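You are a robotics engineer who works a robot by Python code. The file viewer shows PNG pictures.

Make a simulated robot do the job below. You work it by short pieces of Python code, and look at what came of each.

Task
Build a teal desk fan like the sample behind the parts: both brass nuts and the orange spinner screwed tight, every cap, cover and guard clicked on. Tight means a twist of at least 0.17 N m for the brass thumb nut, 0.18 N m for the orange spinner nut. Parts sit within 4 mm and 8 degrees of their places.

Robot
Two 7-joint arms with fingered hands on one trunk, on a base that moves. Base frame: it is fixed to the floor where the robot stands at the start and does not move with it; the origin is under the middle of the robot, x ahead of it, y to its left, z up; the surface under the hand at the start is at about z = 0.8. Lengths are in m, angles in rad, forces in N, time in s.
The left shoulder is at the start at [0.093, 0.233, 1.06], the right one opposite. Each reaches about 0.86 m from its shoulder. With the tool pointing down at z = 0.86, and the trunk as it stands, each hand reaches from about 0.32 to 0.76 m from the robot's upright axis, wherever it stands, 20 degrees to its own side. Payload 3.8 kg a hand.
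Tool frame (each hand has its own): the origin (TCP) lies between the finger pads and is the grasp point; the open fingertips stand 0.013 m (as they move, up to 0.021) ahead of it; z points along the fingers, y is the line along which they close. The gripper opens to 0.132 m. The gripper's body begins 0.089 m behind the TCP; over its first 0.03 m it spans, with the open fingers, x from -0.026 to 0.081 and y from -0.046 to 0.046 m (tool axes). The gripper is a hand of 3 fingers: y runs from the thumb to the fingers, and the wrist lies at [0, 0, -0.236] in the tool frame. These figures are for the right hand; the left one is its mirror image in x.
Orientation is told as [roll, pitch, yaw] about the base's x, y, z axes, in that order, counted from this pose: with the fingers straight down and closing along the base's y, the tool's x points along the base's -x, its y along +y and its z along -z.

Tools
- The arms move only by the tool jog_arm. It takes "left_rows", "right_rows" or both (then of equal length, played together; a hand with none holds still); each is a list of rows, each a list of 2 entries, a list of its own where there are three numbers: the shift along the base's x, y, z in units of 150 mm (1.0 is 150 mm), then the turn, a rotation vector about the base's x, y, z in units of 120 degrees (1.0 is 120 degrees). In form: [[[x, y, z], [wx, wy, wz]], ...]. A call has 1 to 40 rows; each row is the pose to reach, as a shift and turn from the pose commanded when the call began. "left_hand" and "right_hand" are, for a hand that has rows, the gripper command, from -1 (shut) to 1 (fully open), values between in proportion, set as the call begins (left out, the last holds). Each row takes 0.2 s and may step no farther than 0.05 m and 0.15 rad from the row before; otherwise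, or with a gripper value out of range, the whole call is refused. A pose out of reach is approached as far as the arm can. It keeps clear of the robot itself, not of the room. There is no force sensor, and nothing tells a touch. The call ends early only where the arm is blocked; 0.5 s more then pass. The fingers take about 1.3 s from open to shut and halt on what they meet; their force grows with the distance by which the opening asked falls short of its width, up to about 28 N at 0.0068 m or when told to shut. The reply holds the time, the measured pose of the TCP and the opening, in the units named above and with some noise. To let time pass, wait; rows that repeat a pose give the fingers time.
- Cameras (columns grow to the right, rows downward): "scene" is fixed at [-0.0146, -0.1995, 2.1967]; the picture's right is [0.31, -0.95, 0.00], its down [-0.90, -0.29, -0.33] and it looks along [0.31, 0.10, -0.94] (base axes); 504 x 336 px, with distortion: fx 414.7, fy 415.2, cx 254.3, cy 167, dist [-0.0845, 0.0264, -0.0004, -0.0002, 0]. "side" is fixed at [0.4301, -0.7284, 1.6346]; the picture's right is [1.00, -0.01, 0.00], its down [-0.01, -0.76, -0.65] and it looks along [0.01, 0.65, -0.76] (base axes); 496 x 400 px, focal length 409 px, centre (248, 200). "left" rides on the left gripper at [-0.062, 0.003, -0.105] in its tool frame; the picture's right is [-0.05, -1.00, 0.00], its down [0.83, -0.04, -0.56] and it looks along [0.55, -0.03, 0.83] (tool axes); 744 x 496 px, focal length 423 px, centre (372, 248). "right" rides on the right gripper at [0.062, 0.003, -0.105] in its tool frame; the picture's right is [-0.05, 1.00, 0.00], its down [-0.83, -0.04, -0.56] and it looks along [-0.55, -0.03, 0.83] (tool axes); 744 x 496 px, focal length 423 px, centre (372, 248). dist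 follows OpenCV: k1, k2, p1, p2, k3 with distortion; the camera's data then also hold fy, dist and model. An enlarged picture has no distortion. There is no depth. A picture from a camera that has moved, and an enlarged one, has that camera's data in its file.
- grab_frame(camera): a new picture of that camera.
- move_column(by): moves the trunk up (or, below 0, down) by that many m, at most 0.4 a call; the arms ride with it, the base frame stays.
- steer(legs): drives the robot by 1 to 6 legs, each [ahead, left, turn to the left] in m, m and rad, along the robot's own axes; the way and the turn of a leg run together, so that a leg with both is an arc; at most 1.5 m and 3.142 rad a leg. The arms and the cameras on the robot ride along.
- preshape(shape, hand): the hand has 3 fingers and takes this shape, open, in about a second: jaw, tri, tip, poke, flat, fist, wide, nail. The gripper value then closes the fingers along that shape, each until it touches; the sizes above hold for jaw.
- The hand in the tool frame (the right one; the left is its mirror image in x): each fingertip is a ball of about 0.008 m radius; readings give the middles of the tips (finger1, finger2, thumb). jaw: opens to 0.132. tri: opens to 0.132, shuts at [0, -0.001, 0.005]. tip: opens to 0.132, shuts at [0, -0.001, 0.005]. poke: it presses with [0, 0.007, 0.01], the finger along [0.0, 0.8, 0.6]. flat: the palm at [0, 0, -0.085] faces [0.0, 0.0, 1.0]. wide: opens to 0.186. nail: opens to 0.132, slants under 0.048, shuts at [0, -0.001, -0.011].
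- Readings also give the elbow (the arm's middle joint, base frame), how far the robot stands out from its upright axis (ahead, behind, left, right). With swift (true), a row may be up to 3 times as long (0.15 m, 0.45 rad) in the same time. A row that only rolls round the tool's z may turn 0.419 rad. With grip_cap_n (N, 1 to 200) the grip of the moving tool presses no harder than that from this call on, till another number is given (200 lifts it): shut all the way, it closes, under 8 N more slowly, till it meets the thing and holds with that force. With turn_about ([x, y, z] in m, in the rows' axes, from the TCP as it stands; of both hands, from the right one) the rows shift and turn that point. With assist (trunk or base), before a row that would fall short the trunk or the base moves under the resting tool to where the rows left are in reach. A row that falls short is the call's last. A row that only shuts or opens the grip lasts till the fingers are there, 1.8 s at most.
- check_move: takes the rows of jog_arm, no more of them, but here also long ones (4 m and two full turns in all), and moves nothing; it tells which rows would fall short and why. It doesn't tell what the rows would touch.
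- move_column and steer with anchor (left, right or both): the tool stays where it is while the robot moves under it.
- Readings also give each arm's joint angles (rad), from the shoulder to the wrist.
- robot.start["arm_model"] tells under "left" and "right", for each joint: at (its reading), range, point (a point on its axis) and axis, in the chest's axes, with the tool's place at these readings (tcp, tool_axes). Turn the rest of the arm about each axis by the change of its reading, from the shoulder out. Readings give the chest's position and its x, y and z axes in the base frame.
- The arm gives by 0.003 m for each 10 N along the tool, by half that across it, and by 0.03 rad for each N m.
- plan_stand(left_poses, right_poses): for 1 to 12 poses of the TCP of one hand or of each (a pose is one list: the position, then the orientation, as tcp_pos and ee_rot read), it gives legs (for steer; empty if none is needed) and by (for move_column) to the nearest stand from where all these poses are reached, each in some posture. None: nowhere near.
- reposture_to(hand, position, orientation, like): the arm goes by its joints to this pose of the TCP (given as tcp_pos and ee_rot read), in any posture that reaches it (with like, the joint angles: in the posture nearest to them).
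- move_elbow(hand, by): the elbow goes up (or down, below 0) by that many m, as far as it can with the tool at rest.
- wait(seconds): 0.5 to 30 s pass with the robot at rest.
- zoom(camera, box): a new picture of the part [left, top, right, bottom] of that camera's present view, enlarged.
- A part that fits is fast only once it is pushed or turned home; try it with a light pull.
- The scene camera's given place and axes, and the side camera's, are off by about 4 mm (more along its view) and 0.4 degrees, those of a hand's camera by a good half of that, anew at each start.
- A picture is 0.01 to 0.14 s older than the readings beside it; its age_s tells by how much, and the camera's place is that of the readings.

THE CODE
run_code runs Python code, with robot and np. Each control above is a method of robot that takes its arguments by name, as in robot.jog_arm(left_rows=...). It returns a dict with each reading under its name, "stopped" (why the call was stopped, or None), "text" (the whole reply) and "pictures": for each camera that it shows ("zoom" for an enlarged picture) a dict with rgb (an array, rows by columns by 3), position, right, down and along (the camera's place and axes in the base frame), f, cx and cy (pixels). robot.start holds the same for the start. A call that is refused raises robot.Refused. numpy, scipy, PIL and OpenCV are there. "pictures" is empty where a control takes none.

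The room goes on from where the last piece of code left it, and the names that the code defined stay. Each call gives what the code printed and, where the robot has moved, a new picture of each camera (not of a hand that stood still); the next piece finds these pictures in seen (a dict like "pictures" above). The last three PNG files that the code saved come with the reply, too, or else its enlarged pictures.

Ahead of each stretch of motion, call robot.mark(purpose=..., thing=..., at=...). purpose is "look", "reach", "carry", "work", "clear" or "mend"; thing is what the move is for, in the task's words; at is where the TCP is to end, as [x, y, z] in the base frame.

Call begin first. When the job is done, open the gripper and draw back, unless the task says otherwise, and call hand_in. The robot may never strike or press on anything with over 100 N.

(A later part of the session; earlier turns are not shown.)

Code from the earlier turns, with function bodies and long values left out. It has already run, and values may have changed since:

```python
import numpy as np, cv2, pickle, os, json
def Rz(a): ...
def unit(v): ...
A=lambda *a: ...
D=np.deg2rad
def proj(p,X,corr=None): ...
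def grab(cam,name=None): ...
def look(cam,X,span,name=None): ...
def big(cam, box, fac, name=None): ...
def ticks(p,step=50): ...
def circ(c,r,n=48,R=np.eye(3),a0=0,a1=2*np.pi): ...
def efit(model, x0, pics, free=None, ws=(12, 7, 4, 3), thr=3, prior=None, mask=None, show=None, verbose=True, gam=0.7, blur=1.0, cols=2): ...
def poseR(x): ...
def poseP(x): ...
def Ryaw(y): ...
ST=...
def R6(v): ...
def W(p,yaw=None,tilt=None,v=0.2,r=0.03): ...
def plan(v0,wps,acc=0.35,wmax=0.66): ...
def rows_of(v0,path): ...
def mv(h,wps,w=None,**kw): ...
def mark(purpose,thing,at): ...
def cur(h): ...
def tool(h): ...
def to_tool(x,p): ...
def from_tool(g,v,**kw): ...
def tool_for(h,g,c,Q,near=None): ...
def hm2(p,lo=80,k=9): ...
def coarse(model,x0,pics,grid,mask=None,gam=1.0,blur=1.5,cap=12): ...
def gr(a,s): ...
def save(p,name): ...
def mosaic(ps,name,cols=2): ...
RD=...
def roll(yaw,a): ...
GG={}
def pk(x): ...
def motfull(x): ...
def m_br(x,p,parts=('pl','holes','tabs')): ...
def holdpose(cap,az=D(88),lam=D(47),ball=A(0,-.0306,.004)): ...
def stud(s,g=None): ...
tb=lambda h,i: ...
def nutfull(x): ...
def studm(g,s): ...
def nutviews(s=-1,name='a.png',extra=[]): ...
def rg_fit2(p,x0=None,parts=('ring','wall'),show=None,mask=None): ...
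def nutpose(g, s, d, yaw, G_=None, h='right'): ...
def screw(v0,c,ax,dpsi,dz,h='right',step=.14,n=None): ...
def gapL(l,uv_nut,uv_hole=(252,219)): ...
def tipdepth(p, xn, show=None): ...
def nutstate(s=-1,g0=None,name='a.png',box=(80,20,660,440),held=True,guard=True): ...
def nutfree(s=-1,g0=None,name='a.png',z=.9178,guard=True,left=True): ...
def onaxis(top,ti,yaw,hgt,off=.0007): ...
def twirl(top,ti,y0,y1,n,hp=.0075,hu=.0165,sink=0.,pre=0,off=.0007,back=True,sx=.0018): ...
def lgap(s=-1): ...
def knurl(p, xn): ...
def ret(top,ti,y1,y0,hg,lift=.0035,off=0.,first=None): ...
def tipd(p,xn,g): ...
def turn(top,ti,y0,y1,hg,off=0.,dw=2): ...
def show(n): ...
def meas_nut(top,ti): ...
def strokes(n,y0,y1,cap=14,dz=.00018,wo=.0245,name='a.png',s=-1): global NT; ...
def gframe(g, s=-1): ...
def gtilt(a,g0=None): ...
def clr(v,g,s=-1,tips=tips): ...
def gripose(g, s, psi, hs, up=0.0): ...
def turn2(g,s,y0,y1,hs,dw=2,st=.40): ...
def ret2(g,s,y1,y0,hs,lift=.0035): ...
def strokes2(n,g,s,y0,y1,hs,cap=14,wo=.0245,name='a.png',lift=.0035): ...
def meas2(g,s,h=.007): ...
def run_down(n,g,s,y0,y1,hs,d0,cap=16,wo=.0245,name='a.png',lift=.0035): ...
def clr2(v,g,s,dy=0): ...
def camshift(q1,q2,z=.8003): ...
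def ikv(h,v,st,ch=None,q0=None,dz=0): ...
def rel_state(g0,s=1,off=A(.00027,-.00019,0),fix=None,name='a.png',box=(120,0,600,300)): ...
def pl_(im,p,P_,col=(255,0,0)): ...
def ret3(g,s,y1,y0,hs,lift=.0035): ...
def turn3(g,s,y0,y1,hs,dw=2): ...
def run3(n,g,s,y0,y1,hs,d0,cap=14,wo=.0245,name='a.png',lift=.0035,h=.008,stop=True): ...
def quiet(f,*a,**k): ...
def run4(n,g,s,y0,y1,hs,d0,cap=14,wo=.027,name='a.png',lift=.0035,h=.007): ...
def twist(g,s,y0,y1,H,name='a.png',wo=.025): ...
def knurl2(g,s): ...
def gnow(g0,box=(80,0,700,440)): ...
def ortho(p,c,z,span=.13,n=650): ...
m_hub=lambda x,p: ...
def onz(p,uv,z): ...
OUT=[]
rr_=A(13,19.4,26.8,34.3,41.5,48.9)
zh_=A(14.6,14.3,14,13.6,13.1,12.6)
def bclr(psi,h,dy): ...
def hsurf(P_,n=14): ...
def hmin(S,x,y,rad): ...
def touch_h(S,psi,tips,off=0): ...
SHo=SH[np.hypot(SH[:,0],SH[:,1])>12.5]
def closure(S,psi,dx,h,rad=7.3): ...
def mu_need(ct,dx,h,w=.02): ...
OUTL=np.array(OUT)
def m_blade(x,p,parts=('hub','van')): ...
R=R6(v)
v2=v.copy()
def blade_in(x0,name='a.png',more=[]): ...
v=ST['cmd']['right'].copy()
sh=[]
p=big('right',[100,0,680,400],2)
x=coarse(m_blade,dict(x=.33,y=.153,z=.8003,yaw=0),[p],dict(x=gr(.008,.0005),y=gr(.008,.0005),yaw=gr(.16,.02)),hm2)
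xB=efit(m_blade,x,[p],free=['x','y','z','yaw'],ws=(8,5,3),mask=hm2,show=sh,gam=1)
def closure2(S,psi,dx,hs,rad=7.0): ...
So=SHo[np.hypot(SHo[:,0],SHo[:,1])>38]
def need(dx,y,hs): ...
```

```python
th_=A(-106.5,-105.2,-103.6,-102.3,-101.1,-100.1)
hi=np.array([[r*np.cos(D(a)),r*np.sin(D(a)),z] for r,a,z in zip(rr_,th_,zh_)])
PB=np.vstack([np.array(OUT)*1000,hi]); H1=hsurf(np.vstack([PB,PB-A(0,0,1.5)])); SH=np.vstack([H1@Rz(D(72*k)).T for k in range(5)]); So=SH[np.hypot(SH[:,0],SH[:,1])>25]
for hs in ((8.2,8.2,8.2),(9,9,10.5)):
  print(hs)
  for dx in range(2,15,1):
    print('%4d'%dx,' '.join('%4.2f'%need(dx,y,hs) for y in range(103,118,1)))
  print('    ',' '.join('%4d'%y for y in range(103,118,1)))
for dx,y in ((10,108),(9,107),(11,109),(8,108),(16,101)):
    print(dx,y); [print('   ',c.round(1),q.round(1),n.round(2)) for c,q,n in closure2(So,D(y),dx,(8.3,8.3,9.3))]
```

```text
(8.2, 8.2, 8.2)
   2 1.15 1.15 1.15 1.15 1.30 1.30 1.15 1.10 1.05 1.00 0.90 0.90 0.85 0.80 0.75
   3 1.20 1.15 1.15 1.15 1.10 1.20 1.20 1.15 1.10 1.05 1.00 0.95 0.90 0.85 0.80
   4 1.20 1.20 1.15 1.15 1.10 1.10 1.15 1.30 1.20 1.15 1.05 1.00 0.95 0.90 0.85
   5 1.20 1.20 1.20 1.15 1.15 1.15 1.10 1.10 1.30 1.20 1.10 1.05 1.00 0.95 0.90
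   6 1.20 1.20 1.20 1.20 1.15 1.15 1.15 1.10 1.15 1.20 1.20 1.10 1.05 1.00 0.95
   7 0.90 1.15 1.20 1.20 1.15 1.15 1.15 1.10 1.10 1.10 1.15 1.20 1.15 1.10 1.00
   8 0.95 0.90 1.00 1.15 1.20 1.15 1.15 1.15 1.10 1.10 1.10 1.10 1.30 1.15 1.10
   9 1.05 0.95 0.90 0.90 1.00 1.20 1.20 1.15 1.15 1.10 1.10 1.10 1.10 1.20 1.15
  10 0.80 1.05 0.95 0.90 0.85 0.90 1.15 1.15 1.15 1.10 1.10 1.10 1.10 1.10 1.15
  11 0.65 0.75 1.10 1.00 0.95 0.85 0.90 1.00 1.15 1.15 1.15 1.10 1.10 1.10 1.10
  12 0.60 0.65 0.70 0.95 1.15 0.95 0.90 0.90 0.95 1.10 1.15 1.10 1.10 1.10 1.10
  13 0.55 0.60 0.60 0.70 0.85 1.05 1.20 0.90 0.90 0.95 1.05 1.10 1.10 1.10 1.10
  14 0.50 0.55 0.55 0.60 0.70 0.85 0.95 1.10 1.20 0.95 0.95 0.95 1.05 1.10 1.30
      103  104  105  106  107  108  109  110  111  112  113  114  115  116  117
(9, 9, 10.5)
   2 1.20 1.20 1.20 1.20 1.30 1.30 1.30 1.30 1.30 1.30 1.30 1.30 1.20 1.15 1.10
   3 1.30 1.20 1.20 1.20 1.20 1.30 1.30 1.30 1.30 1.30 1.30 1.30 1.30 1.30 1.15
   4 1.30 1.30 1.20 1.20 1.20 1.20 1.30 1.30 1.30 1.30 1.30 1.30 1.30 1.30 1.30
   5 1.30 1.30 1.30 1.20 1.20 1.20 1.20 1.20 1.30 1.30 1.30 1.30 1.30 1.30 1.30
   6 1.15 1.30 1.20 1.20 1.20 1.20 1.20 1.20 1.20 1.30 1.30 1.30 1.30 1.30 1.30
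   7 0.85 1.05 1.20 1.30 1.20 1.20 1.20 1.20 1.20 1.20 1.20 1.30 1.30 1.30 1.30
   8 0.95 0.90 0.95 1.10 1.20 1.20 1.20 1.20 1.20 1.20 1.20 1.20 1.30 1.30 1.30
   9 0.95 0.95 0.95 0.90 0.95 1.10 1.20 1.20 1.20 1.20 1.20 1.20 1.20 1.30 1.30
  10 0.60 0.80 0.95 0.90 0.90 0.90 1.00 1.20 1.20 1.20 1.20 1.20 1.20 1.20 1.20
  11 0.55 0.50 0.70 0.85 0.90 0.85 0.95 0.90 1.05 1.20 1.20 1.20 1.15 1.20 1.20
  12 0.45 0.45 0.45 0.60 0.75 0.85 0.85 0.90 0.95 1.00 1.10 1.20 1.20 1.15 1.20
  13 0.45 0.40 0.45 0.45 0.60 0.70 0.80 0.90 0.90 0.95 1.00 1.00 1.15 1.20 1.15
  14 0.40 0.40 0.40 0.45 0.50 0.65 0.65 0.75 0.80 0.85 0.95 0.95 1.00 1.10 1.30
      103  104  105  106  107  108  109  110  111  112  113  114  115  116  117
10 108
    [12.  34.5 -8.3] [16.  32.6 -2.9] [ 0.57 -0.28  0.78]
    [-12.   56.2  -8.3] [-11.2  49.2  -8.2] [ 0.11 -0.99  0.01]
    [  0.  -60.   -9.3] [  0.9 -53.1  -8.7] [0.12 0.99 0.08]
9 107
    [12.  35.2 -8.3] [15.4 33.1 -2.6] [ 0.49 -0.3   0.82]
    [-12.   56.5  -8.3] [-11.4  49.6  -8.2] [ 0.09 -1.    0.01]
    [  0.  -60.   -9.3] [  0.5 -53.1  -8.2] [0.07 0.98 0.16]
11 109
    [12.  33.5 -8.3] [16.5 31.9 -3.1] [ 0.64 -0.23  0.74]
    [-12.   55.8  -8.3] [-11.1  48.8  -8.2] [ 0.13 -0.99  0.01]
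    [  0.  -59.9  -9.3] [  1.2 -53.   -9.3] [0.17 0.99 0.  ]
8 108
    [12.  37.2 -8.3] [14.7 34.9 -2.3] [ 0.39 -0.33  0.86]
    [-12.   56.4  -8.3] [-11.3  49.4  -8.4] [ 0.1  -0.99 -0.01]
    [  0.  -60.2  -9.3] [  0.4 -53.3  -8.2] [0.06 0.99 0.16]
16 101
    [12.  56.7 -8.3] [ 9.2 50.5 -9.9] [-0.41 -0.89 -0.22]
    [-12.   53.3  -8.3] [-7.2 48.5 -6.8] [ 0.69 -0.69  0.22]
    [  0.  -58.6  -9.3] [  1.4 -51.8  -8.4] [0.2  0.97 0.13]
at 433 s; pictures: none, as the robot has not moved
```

```python
yw=D(101.5)+xB['yaw']; u=cur('right'); v=ST['cmd']['right'].copy()
vt=np.r_[xB['x'],xB['y'],0,yw,roll(yw,D(.9))]; R=R6(vt); vt[:3]-=R[:,0]*.0145+R[:,1]*.0012; vt[2]=xB['z']+.0128; vt[:3]+=v[:3]-u[:3]
vh=vt.copy(); vh[2]=v[2]-.002; vm=vt.copy(); vm[2]+=.004
P_=np.array([v+(vh-v)*f for f in (.4,1)]+[vh+(vm-vh)*f for f in (.35,.75,1)]+[vt+(vm-vt)*.3,vt])
mark('mend','fan blade',vt[:3])
mv('right',P_,.108,grip_cap_n=200,contact='right')
xB,pB=blade_in(xB,more=[look('left',vt[:3]+R@A(0,-.058,.004),.05)])
```

```text
t 435.1 right p [0.3292 0.1712 0.8145] yaw 102.30 tilt [-0.24  0.63] | meas-cmd mm [-0.5  0.3  0.4] deg [-0.1  -0.05 -0.25] | w 0.1077 tips [[0.0118, 0.0623, 0.0058], [-0.0122, 0.062, 0.0047], [0.0004, -0.0627, 0.0032]] q [2.349, 0.098, -1.435, 1.792, 1.719, -1.36, -1.08]
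{'rx': 0.00217, 'ry': 0.00015, 'x': 0.33148, 'y': 0.15729, 'z': 0.80015, 'yaw': 0.01844} med res 0.48 px, inl 0.92 n 287 sd [0.02 0.03 0.06 0.7  1.35 1.31]
scaled a.png 0.945
hub in tool [14.1  0.6 14.4] yaw rel 101.2 tilt [0.1 0. ]
at 435 s; pictures: scene, right, side, a.png
```

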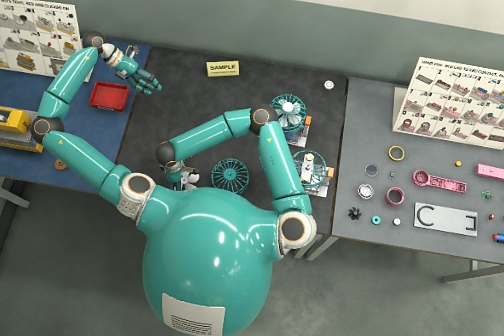

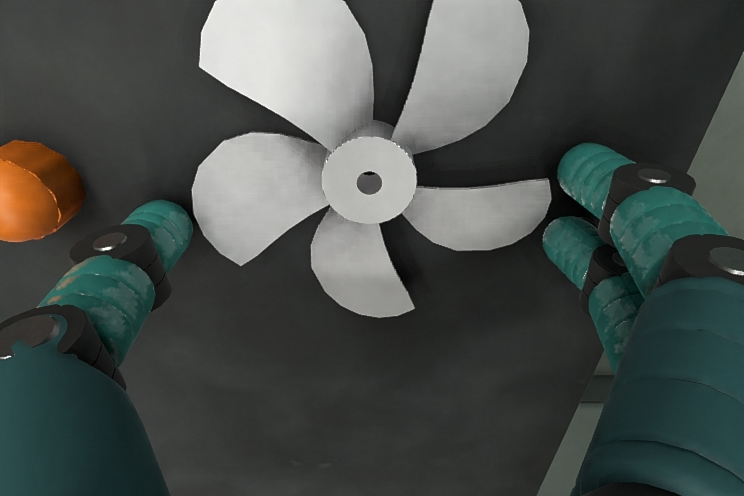

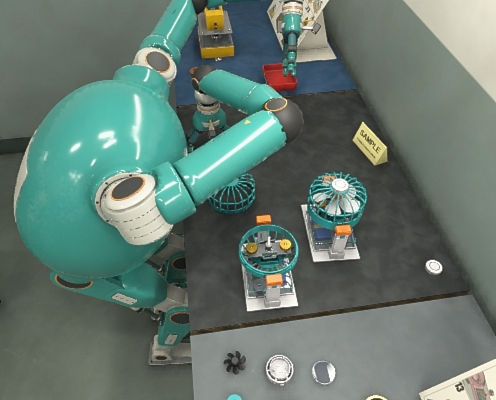

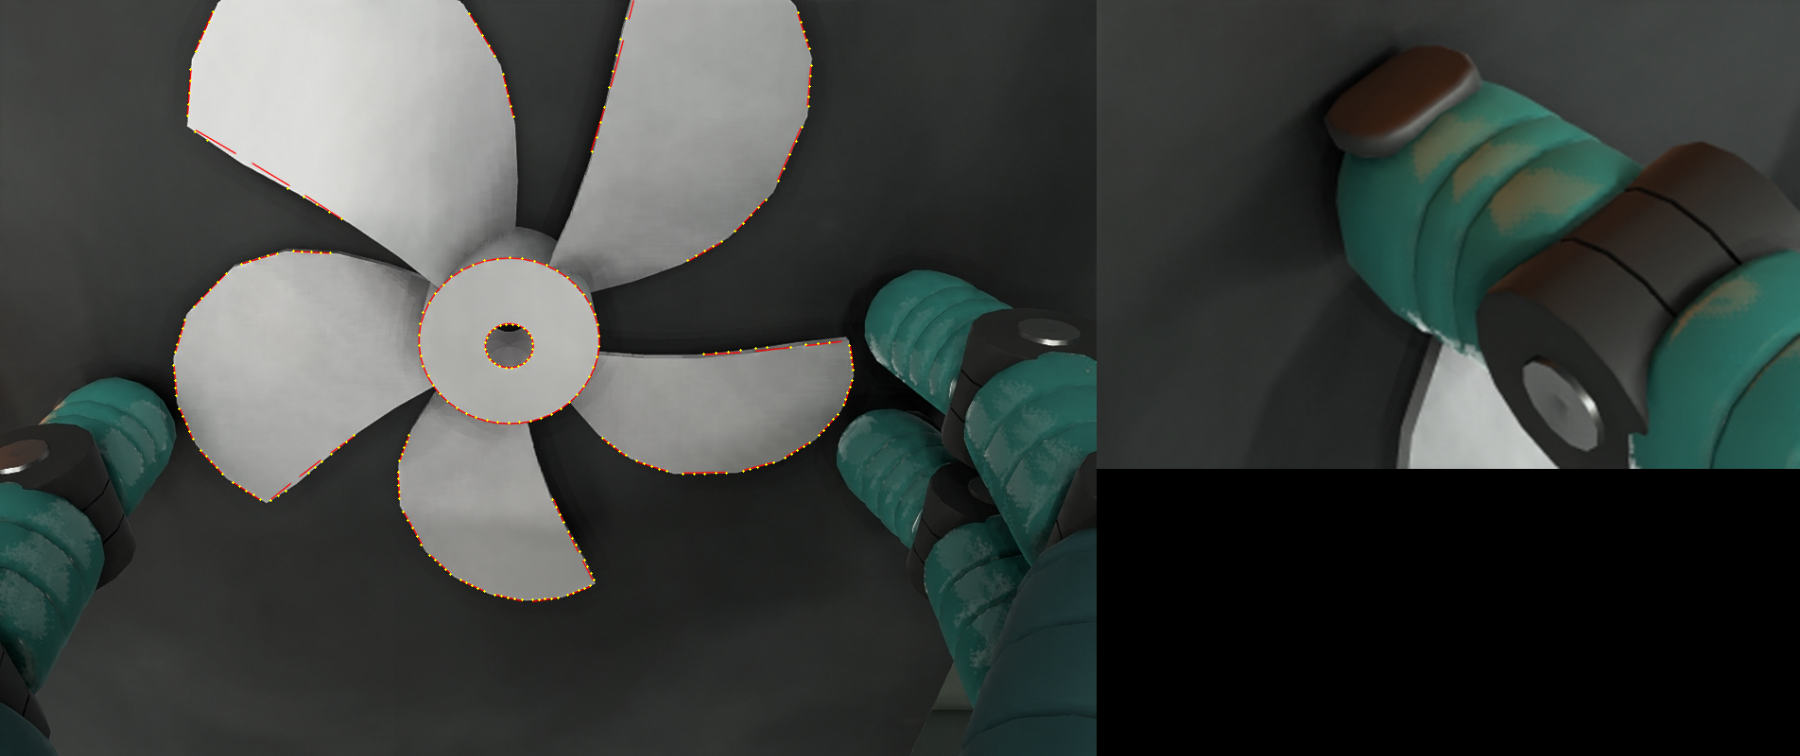

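```python
def pinch(dx,y,hs):
    ct=closure2(So,D(y),dx,hs)
    if ct is None: return None
    (c1,q1,n1),(c2,q2,n2),(c3,q3,n3)=ct; L=unit(q3-q2)
    a2=np.degrees(np.arccos(n2@L)); a3=np.degrees(np.arccos(-n3@L)); com=A(dx,0,-7); lev=np.linalg.norm(np.cross(com-q2,L)[2])
    return a2,a3,c2[1]-c1[1],lev,n2,n3,c2[1],c3[1]
best=[]
for dx in np.arange(-32,22,1.):
    for y in np.arange(44,116,1.):
        r=pinch(dx,y,(10,10,10.5))
        if r and r[2]>6 and r[6]>40 and r[7]<-40: best.append((max(r[0],r[1]),dx,y,r))
best.sort(key=lambda t:t[0])
for b in best[:6]+[b for b in best if b[1]<0][:6]: print(round(b[0],1),b[1],b[2],np.round(b[3][:4],1),b[3][4].round(2),b[3][5].round(2),np.round(b[3][6:],1))
for rng_,ys in ((np.arange(6,16,1.),range(104,116)),(np.arange(-28,-16,1.),range(66,80))):
    for dx in rng_:
        row=[]
        for y in ys:
            r=pinch(dx,y,(10,10,10.5)); row.append('%4.0f'%max(r[0],r[1])+(' ' if r[2]>6 else '*') if r else '  -  ')
        print('%4d'%dx,''.join(row))
    print('    ',''.join('%4d '%y for y in ys))
```

```text
12.0 -20.0 75.0 [12.   3.9 32.8 13.4] [-0.05 -0.99  0.12] [-0.18  0.98  0.  ] [ 60.3 -55.8]
12.0 -19.0 76.0 [12.   7.  32.4 13. ] [-0.04 -0.99  0.12] [0. 1. 0.] [ 60.4 -55.7]
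12.3 8.0 111.0 [ 4.5 12.3 20.6 13.5] [ 0.18 -0.98  0.  ] [0.01 0.98 0.18] [ 55.8 -60.2]
12.3 -21.0 74.0 [12.3  4.7 33.2 14.3] [-0.06 -0.99  0.12] [-0.18  0.98  0.05] [ 60.1 -55.8]
12.3 7.0 112.0 [ 6.8 12.3 18.4 13.2] [-0. -1.  0.] [-0.    0.98  0.18] [ 55.7 -60.3]
12.7 9.0 110.0 [ 4.4 12.7 22.6 14.5] [ 0.18 -0.98 -0.02] [0.02 0.98 0.18] [ 55.8 -60.1]
12.0 -20.0 75.0 [12.   3.9 32.8 13.4] [-0.05 -0.99  0.12] [-0.18  0.98  0.  ] [ 60.3 -55.8]
12.0 -19.0 76.0 [12.   7.  32.4 13. ] [-0.04 -0.99  0.12] [0. 1. 0.] [ 60.4 -55.7]
12.3 -21.0 74.0 [12.3  4.7 33.2 14.3] [-0.06 -0.99  0.12] [-0.18  0.98  0.05] [ 60.1 -55.8]
12.8 -22.0 73.0 [12.8  6.5 33.6 15.4] [-0.07 -0.99  0.12] [-0.15  0.98  0.11] [ 60.  -55.9]
12.9 -17.0 78.0 [ 8.8 12.9 31.6 11.7] [ 0.02 -0.99  0.1 ] [0.1  0.99 0.01] [ 60.6 -54.6]
13.0 -19.0 75.0 [13.   0.9 32.9 12.6] [-0.03 -0.99  0.16] [-0.12  0.99  0.  ] [ 60.3 -56. ]
   6   33   33   31   29   26   23   20   17   16   18   18   25 
   7   32   31   29   26   23   20   17   15   12   19   26   29 
   8   32   29   26   23   20   18   15   12   18   26   32   29 
   9   29   26   23   21   18   17   13   19   26   31   29   30 
  10   26   23   21   18   17   16   19   27   32   32   30   30 
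  11   24*  23   20   17   16   20   27   33   33   30   30   29 
  12   26*  25*  24   16   20   28   33   34   31   31   30   29 
  13   29*  28*  25*  25*  28   34   34   34   32   31   30   30 
  14   30*  28*  27*  28*  33*  34   34   33   32   31   31   37 
  15   33*  31*  29*  37*  35*  34*  33   32   32   32   38   48 
      104  105  106  107  108  109  110  111  112  113  114  115 
 -28   51   43   41   38   37   36   35   33   34   31   30   39   49   49 
 -27   42   39   37   35   33   36   35   34   33   32   31   30   38   48 
 -26   38   36   34   33   31   29   35   34   34   33   32   30   29   37 
 -25   36   34   31   30   28   27   26   35   34   33   32   31   29   28 
 -24   32   30   29   27   26   18   18   26   35   33   32   31   30   28 
 -23   29   27   26   24   17   15   13   18   26   34   32   31   30   29 
 -22   27   25   24   21   19   17   15   13   17   25   31   31   31   30 
 -21   27   28   25   24   21   19   17   14   12   17   24   30   31   29 
 -20   29   28   28   25   22   21   19   16   13   12   16   25   31   31 
 -19   31   29   28   28   25   22   19   17   16   13   12   17   25   30 
 -18   33   31   29   28   28   25   22   19   17   14   16   18   16   24 
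 -17   35   33   32   29   28   28   25   22   19   17   19   16   13   16 
       66   67   68   69   70   71   72   73   74   75   76   77   78   79
at 435 s; pictures: none, as the robot has not moved
```

```python
yw=D(110)+xB['yaw']; u=cur('right'); v=ST['cmd']['right'].copy()
vt=np.r_[xB['x'],xB['y'],0,yw,roll(yw,D(.7))]; R=R6(vt); vt[:3]-=R[:,0]*.0088+R[:,1]*.0017; vt[:2]+=(v[:2]-u[:2])*.5; vt[2]=v[2]+.0009
va=v+(vt-v)*.3; va[2]=v[2]+.003; vb=v+(vt-v)*.85; vb[2]=v[2]+.003
mv('right',np.array([va,vb,vt]),contact='right')
xB,pB=blade_in(xB)
```

```text
t 436.2 right p [0.3304 0.1658 0.8164] yaw 111.03 tilt [-0.14  0.66] | meas-cmd mm [ 0.2 -0.1  1.4] deg [-0.03  0.11  0.  ] | w 0.1077 tips [[0.0118, 0.0623, 0.0058], [-0.0122, 0.062, 0.0047], [0.0004, -0.0627, 0.0032]] q [2.344, 0.112, -1.436, 1.815, 1.717, -1.358, -1.225]
{'rx': 0.00475, 'ry': 0.00103, 'x': 0.33216, 'y': 0.15756, 'z': 0.80124, 'yaw': 0.02045} med res 0.47 px, inl 0.93 n 311 sd [0.02 0.03 0.05 0.61 1.38 1.26]
hub in tool [ 8.4  1.1 15.2] yaw rel 109.9 tilt [0.3 0.1]
at 436 s; pictures: scene, right, side, a.png
```

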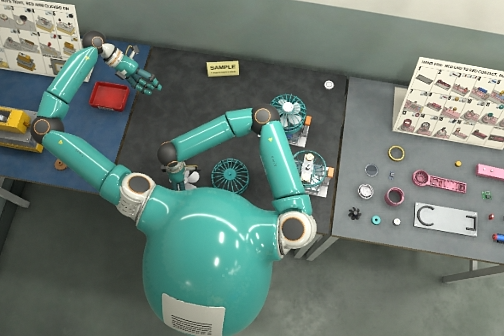

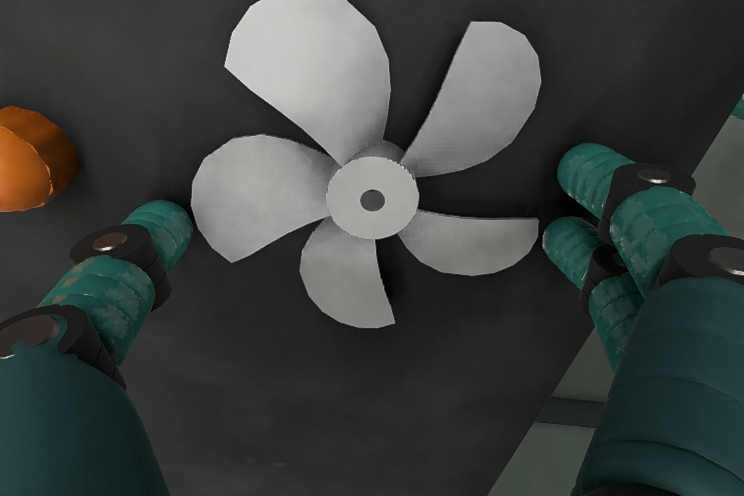

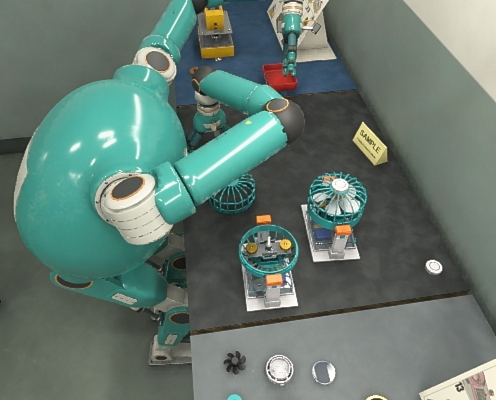

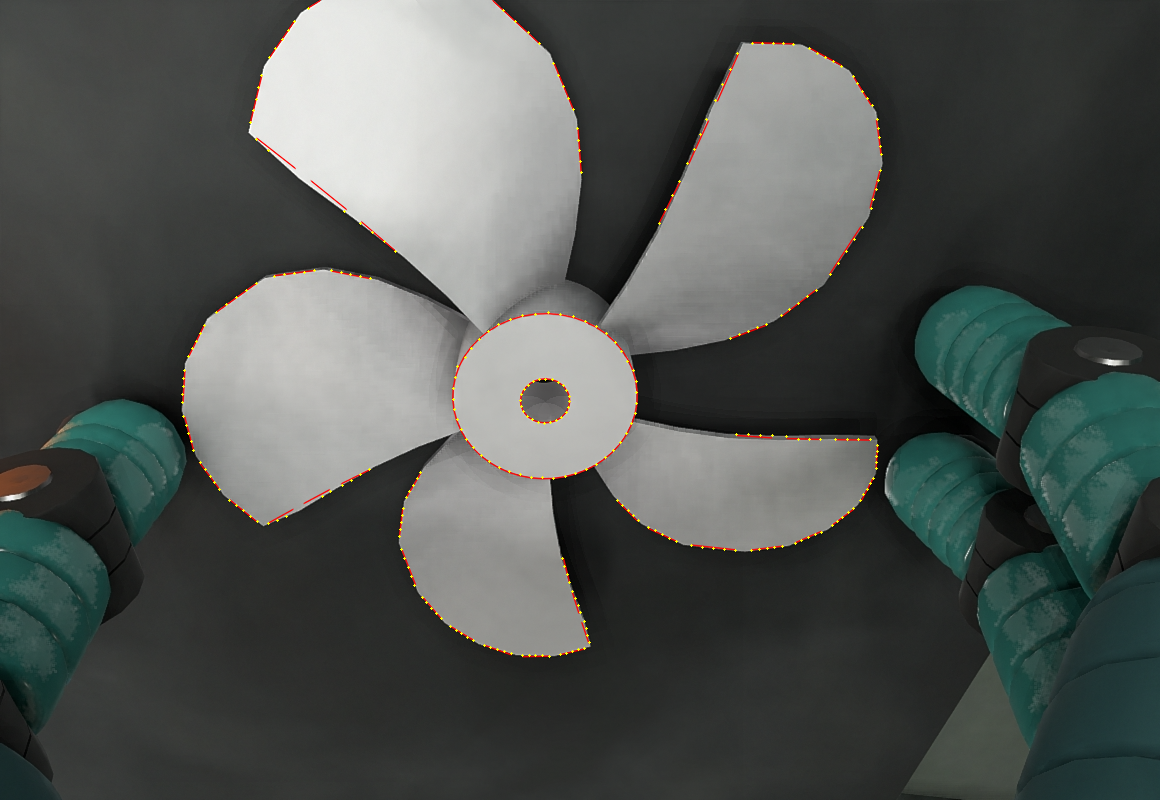

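```python
v=ST['cmd']['right'].copy(); vt=v.copy(); vt[2]-=.0022; vt[:3]+=R6(v)@A(-.0008,-.0004,0)
mv('right',np.array([v+(vt-v)*.7,vt]),contact='right')
xB,pB=blade_in(xB)
mv('right',np.tile(vt,(4,1)),.090,grip_cap_n=5,contact='right')
xB,pB=blade_in(xB)
```

```text
t 436.8 right p [0.3304 0.1655 0.8133] yaw 110.93 tilt [-0.11  0.57] | meas-cmd mm [ 0.1 -1.3  0.5] deg [-0.13  0.15 -0.08] | w 0.1077 tips [[0.0118, 0.0623, 0.0058], [-0.0122, 0.062, 0.0047], [0.0004, -0.0627, 0.0032]] q [2.342, 0.108, -1.44, 1.812, 1.712, -1.358, -1.225]
{'rx': 0.00451, 'ry': 0.00084, 'x': 0.33147, 'y': 0.15653, 'z': 0.79996, 'yaw': 0.01809} med res 0.45 px, inl 0.92 n 309 sd [0.02 0.03 0.05 0.63 1.31 1.28]
hub in tool [ 8.8  2.1 13.4] yaw rel 109.9 tilt [0.3 0. ]
t 438.1 right p [0.3303 0.1652 0.8133] yaw 111.04 tilt [-0.1   0.62] | meas-cmd mm [ 0.1 -1.7  0.5] deg [-0.02  0.15 -0.04] | w 0.0957 tips [[0.0118, 0.0523, 0.0044], [-0.012, 0.0579, 0.0057], [-0.0001, -0.0602, 0.0043]] q [2.342, 0.108, -1.44, 1.81, 1.714, -1.358, -1.225]
{'rx': -0.00214, 'ry': 0.01747, 'x': 0.33235, 'y': 0.15594, 'z': 0.80043, 'yaw': 0.00106} med res 0.51 px, inl 0.91 n 291 sd [0.02 0.03 0.05 0.69 1.38 1.42]
hub in tool [ 9.4  1.3 12.9] yaw rel 111.0 tilt [-0.1  1. ]
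at 438 s; pictures: scene, right, side, a.png
```

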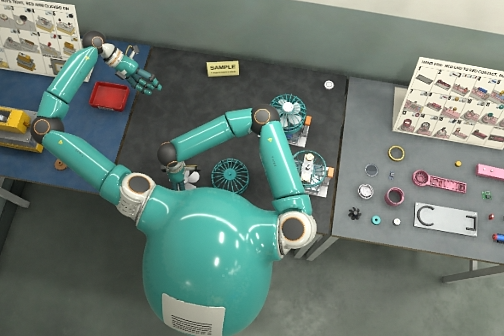

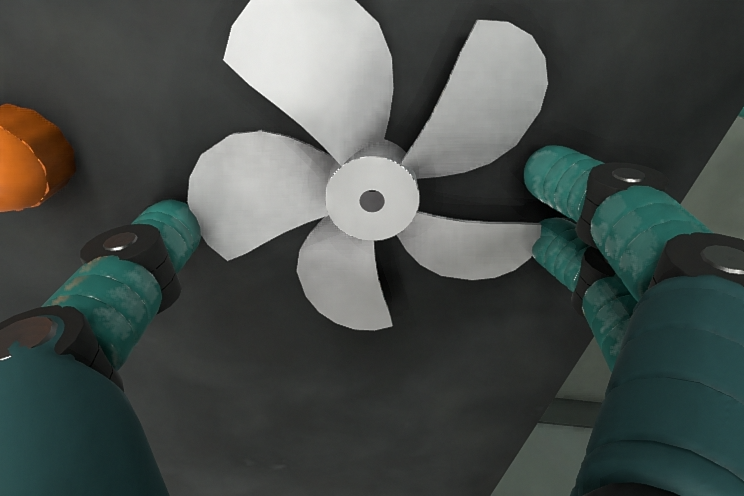

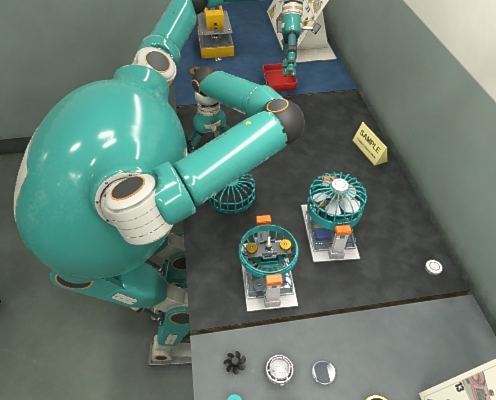

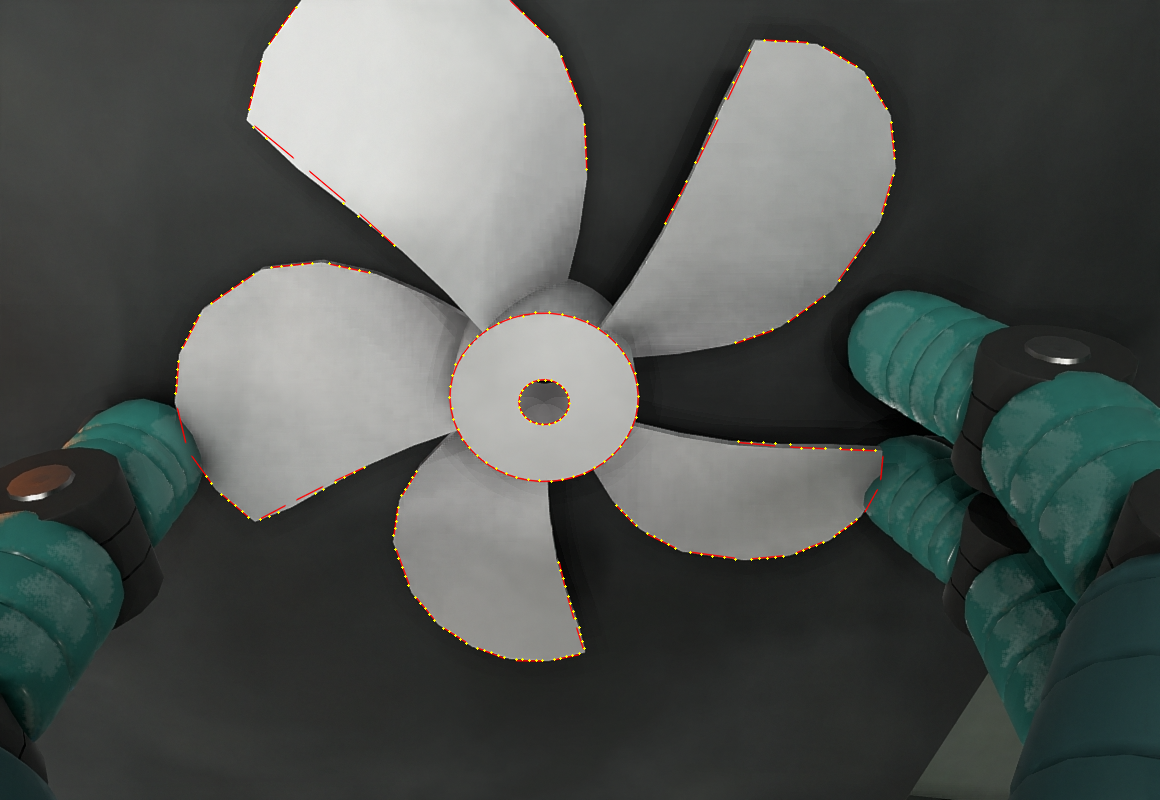

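```python
v=ST['cmd']['right'].copy(); mark('carry','fan blade',v[:3]+A(0,0,.015))
mv('right',np.array([v+np.r_[0,0,z,0,0,0] for z in (.003,.008,.013,.015)])); ST['con']['right']=False
mosaic([grab('right'),look('left',poseP(xB)+A(0,0,.02),.16)],'b.png')
xB,pB=blade_in(dict(xB,z=xB['z']+.0145))
```

```text
t 439.2 right p [0.3301 0.167  0.8278] yaw 111.04 tilt [-0.23  0.65] | meas-cmd mm [-0.8  0.7  0.1] deg [-0.07  0.1  -0.01] | w 0.0925 tips [[0.0122, 0.0493, 0.0054], [-0.0119, 0.0575, 0.0043], [0.0003, -0.0588, 0.0037]] q [2.36, 0.115, -1.408, 1.806, 1.74, -1.381, -1.232]
{'rx': 0.02352, 'ry': 0.03561, 'x': 0.33116, 'y': 0.15762, 'z': 0.8147, 'yaw': -0.00236} med res 0.47 px, inl 0.91 n 289 sd [0.02 0.03 0.05 0.69 1.34 1.34]
hub in tool [ 9.2  2.2 13.1] yaw rel 111.2 tilt [1.3 2. ]
at 439 s; pictures: scene, right, side, b.png, a.png
```

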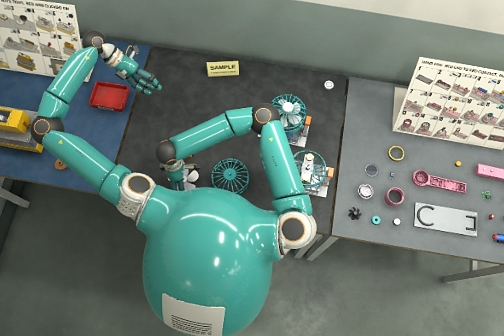

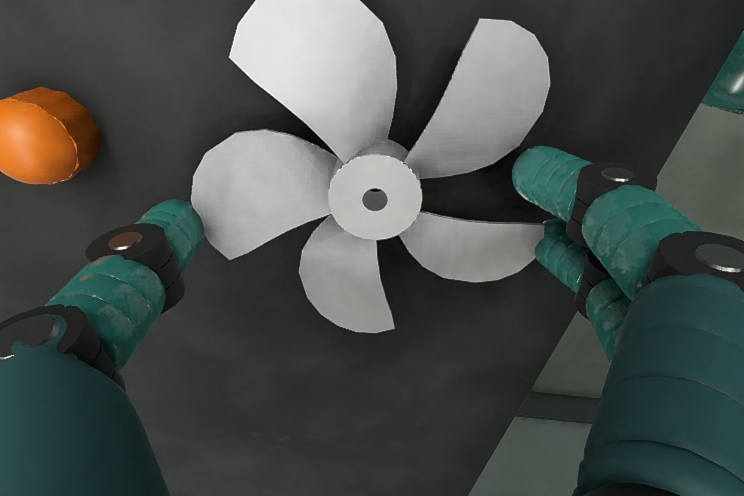

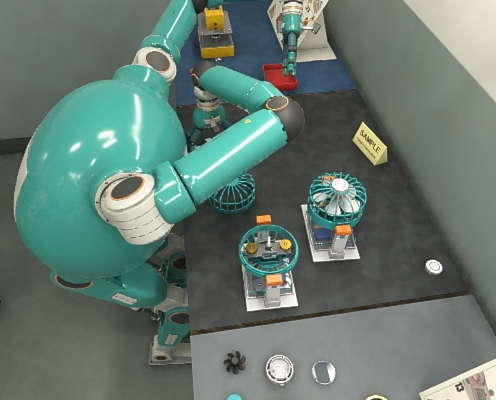

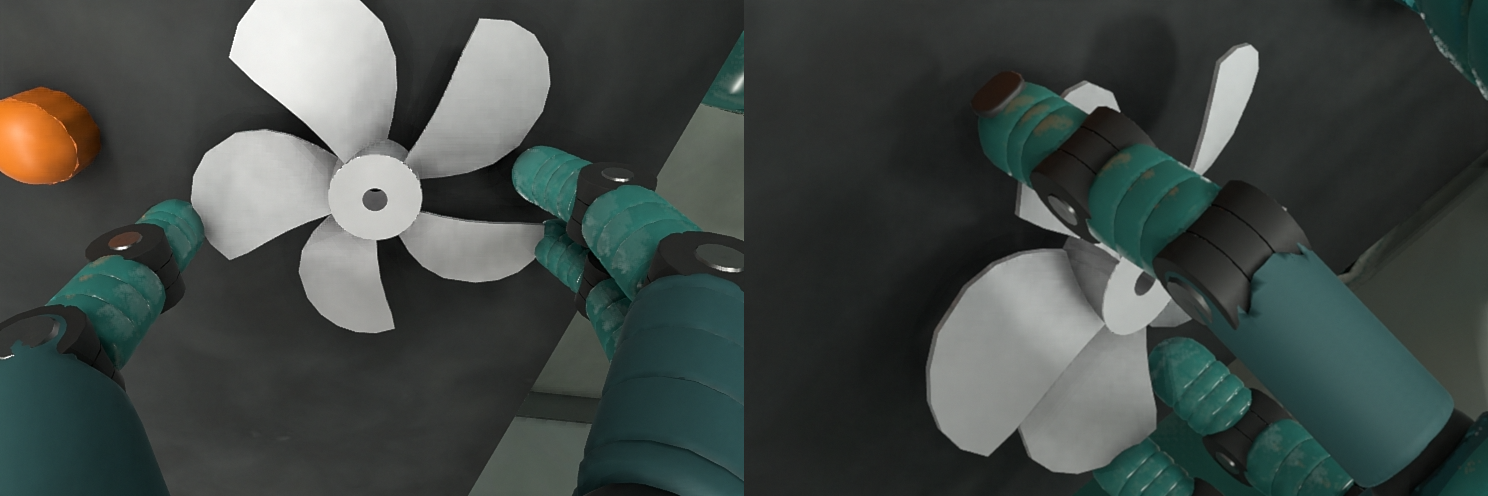

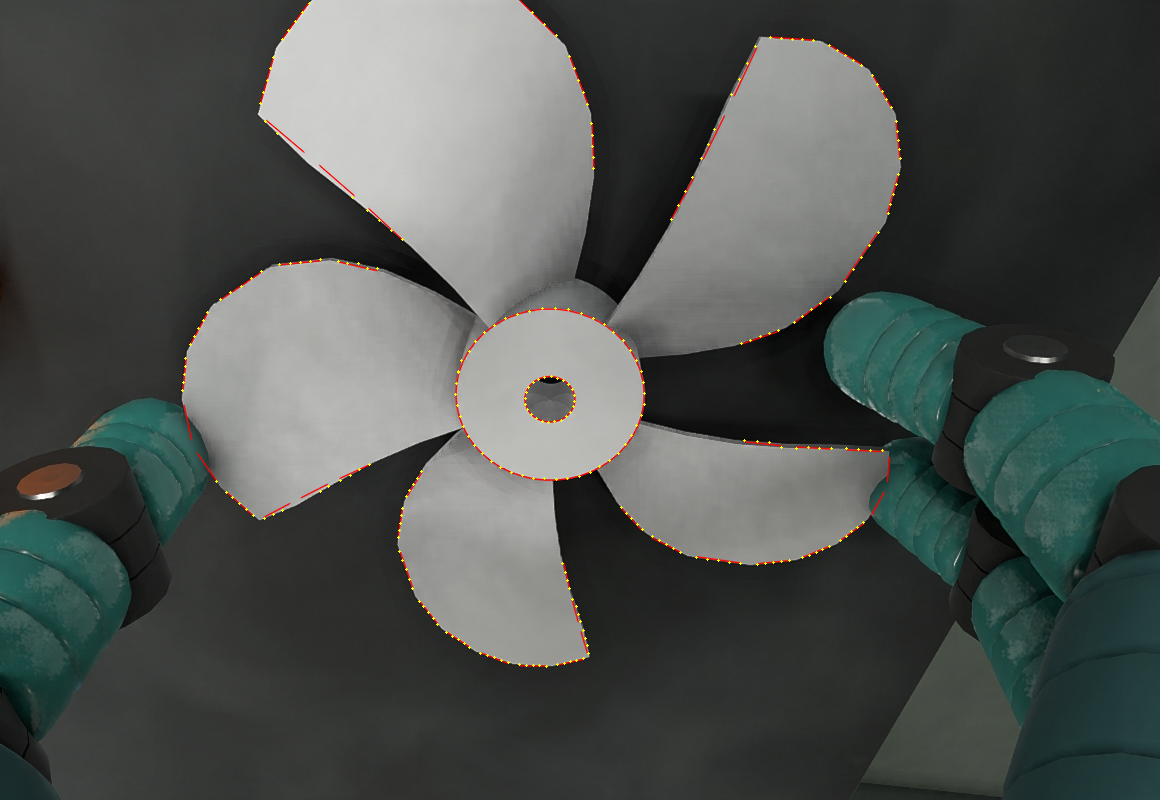

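```python
xB,pB=blade_in(xB); GG['right']=to_tool(xB,pB)
GF=gtilt(0); GF['x']=.4755; GF['y']=-.2400
SHT=poseP(GF)+A(0,0,.944-.8705); print(SHT)
v=ST['cmd']['right'].copy(); yf=D(50)
x1=from_tool(GG['right'],np.r_[0,0,0,yf,0,0]); v1=tool_for('right',GG['right'],SHT+A(0,0,.022),Rz(x1['yaw']),near=yf); print(np.round(v1,4))
Pr=plan(v,[W(v[:3]+A(.004,-.004,.08),r=.03,v=.15),W(A(.38,.03,.965),D(90),r=.05,v=.2),W(v1[:3]+A(-.01,.05,.006),yf+D(6),v1[4:6],r=.03,v=.2),W(v1[:3],v1[3],v1[4:6],v=.1)]); print(len(Pr))
print(robot.check_move(right_rows=rows_of(v,Pr))['text'][:100])
```

```text
{'rx': 0.02352, 'ry': 0.03571, 'x': 0.33116, 'y': 0.15762, 'z': 0.81471, 'yaw': -0.00237} med res 0.47 px, inl 0.90 n 289 sd [0.02 0.03 0.05 0.69 1.33 1.33]
hub in tool [ 9.2  2.2 13.1] yaw rel 111.2 tilt [1.3 2. ]
[ 0.4755 -0.24    0.944 ]
[ 0.4832 -0.2339  0.9788  0.8727 -0.0346  0.0123]
17
every row is in reach
right fingertips at the last pose, as now bent (base frame): [[0.438, -0.212,
at 439 s; pictures: scene, side, a.png
```

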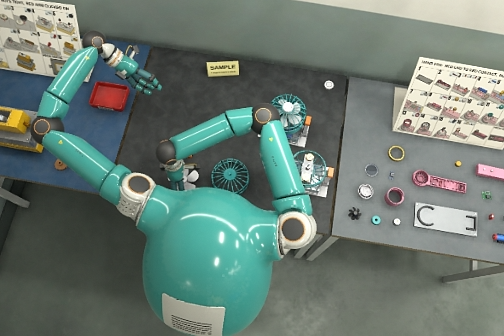

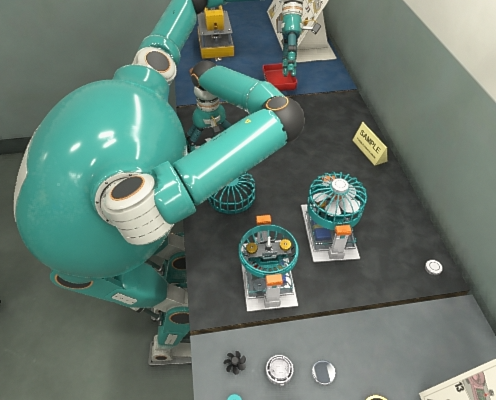

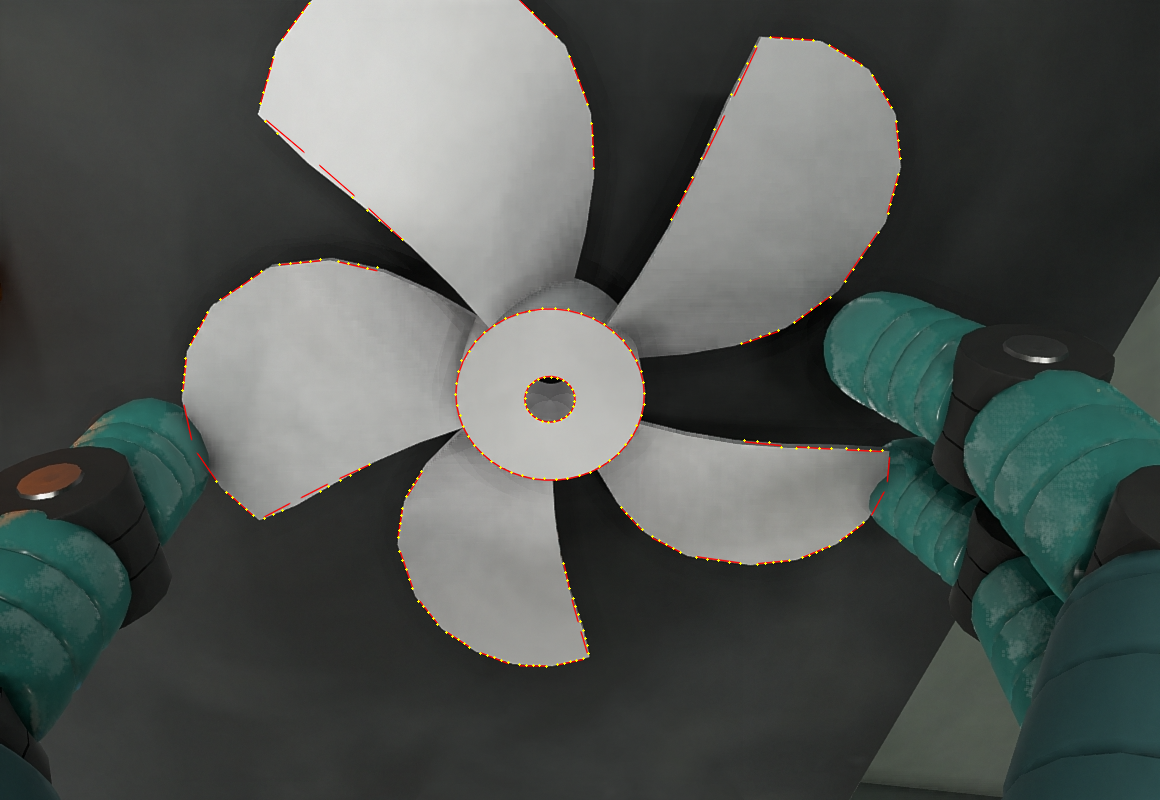

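```python
mark('carry','fan blade',v1[:3])
mv('right',Pr)
x0=from_tool(GG['right'],cur('right'))
xB,pB=blade_in(x0); save(grab('right'),'b.png')
```

```text
t 443.1 right p [ 0.4826 -0.2351  0.9798] yaw 49.90 tilt [-2.19  0.77] | meas-cmd mm [-1.  -1.9  1.6] deg [-0.17 -0.34  0.12] | w 0.0922 tips [[0.0122, 0.0493, 0.0054], [-0.0123, 0.0568, 0.005], [0.0003, -0.0588, 0.0037]] q [2.231, 1.632, -1.131, 2.34, 2.133, -1.752, -1.059]
{'rx': -0.00304, 'ry': -0.01544, 'x': 0.47534, 'y': -0.24139, 'z': 0.96679, 'yaw': -1.07052} med res 0.48 px, inl 0.91 n 257 sd [0.03 0.03 0.06 0.84 1.35 1.43]
hub in tool [ 9.   1.7 13.4] yaw rel 111.2 tilt [-0.2 -0.9]
at 443 s; pictures: scene, right, side, a.png, b.png
```

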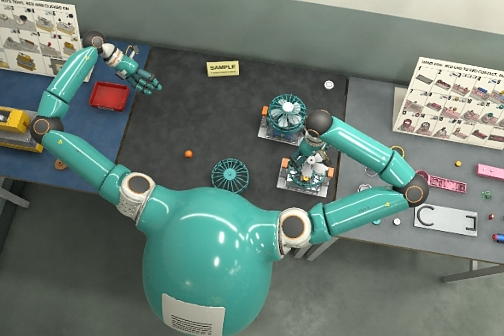

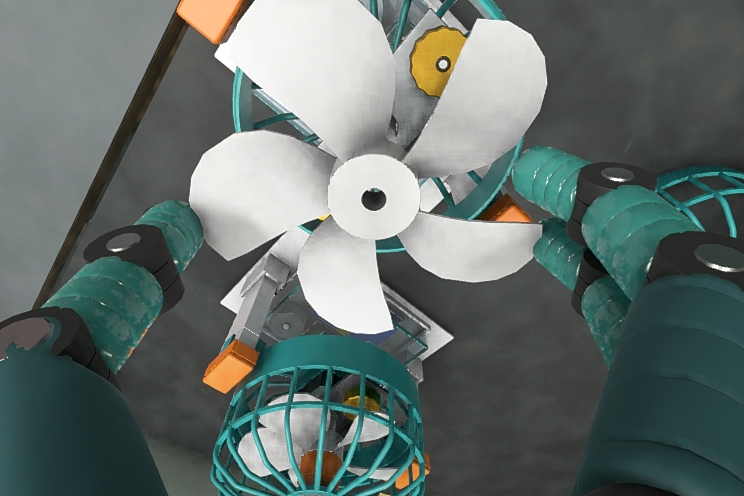

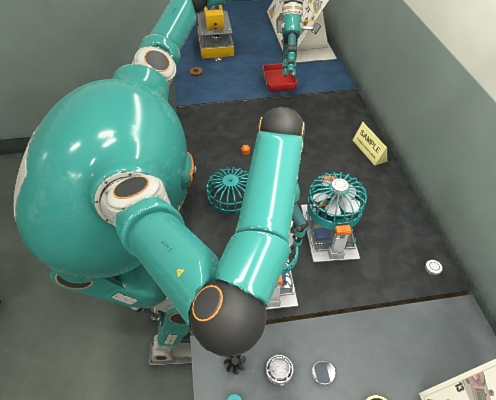

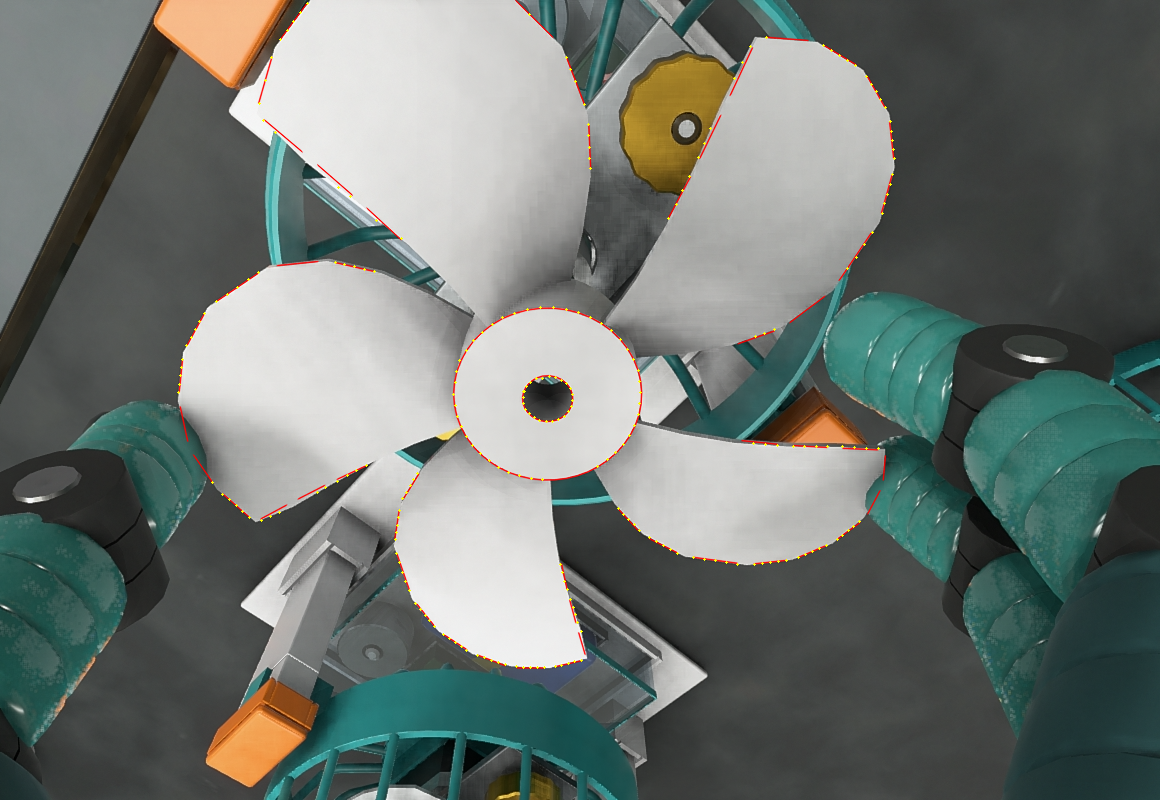

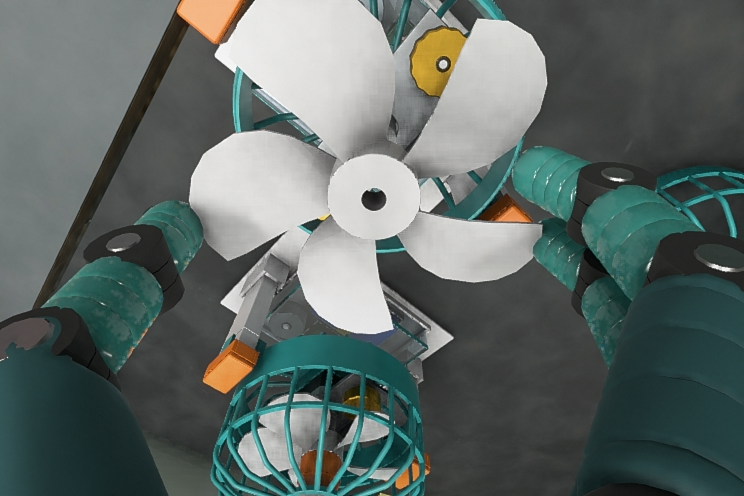

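```python
def bmask(p,x=None,k=9):
    h=cv2.cvtColor(cv2.GaussianBlur(p['rgb'],(0,0),1),cv2.COLOR_RGB2HSV); m=np.zeros(h.shape[:2],np.uint8); x=x or xB
    for j in range(5):
        V=poseP(x)+np.vstack([hi/1000,OUTL[2:]])@(poseR(x)@Rz(D(72*j))).T; cv2.fillPoly(m,[proj(p,V).astype(np.int32)],1)
    cv2.fillPoly(m,[proj(p,circ(poseP(x)+poseR(x)[:,2]*.0144,.0127,30,poseR(x))).astype(np.int32)],1)
    return cv2.dilate(m,np.ones((k,k)))>0
sh=[]; pr=big('right',[200,0,560,280],3.2)
def m_g2(x,p):
    R=poseR(x); c=poseP(x); return [circ(c+R[:,2]*RD['hz'],RD['ri'],160,R),circ(c+R[:,2]*RD['hz'],RD['ro'],160,R),circ(stud(-1,x),.00148,16,R)]
g0=dict(GF,rx=0,ry=0)
g=coarse(m_g2,g0,[pr],dict(x=gr(.004,.0002),y=gr(.004,.0002)),bmask)
g=efit(m_g2,g,[pr],free=['x','y','z','rx','ry','yaw'],ws=(5,3,3),mask=bmask,show=sh,gam=1,prior=dict(z=.0007,rx=.01,yaw=.02))
sp=poseP(g)+poseR(g)[:,2]*(.944-.8705); print('shaft tip by guard',sp,'hub bottom',poseP(xB))
l=look('left',sp+A(0,0,.01),.075); mosaic(sh+[ticks(l)],'a.png'); save(look('scene',sp,.16),'b.png')
```

```text
{'x': 0.47637, 'y': -0.23792, 'z': 0.87044, 'yaw': 1.68791, 'rx': -0.00527, 'ry': -0.00355} med res 0.30 px, inl 0.83 n 89 sd [0.09 0.12 0.14 6.98 2.41 6.14]
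shaft tip by guard [ 0.4761 -0.2375  0.9439] hub bottom [ 0.4753 -0.2414  0.9668]
scaled a.png 0.949
at 443 s; pictures: a.png, b.png
```

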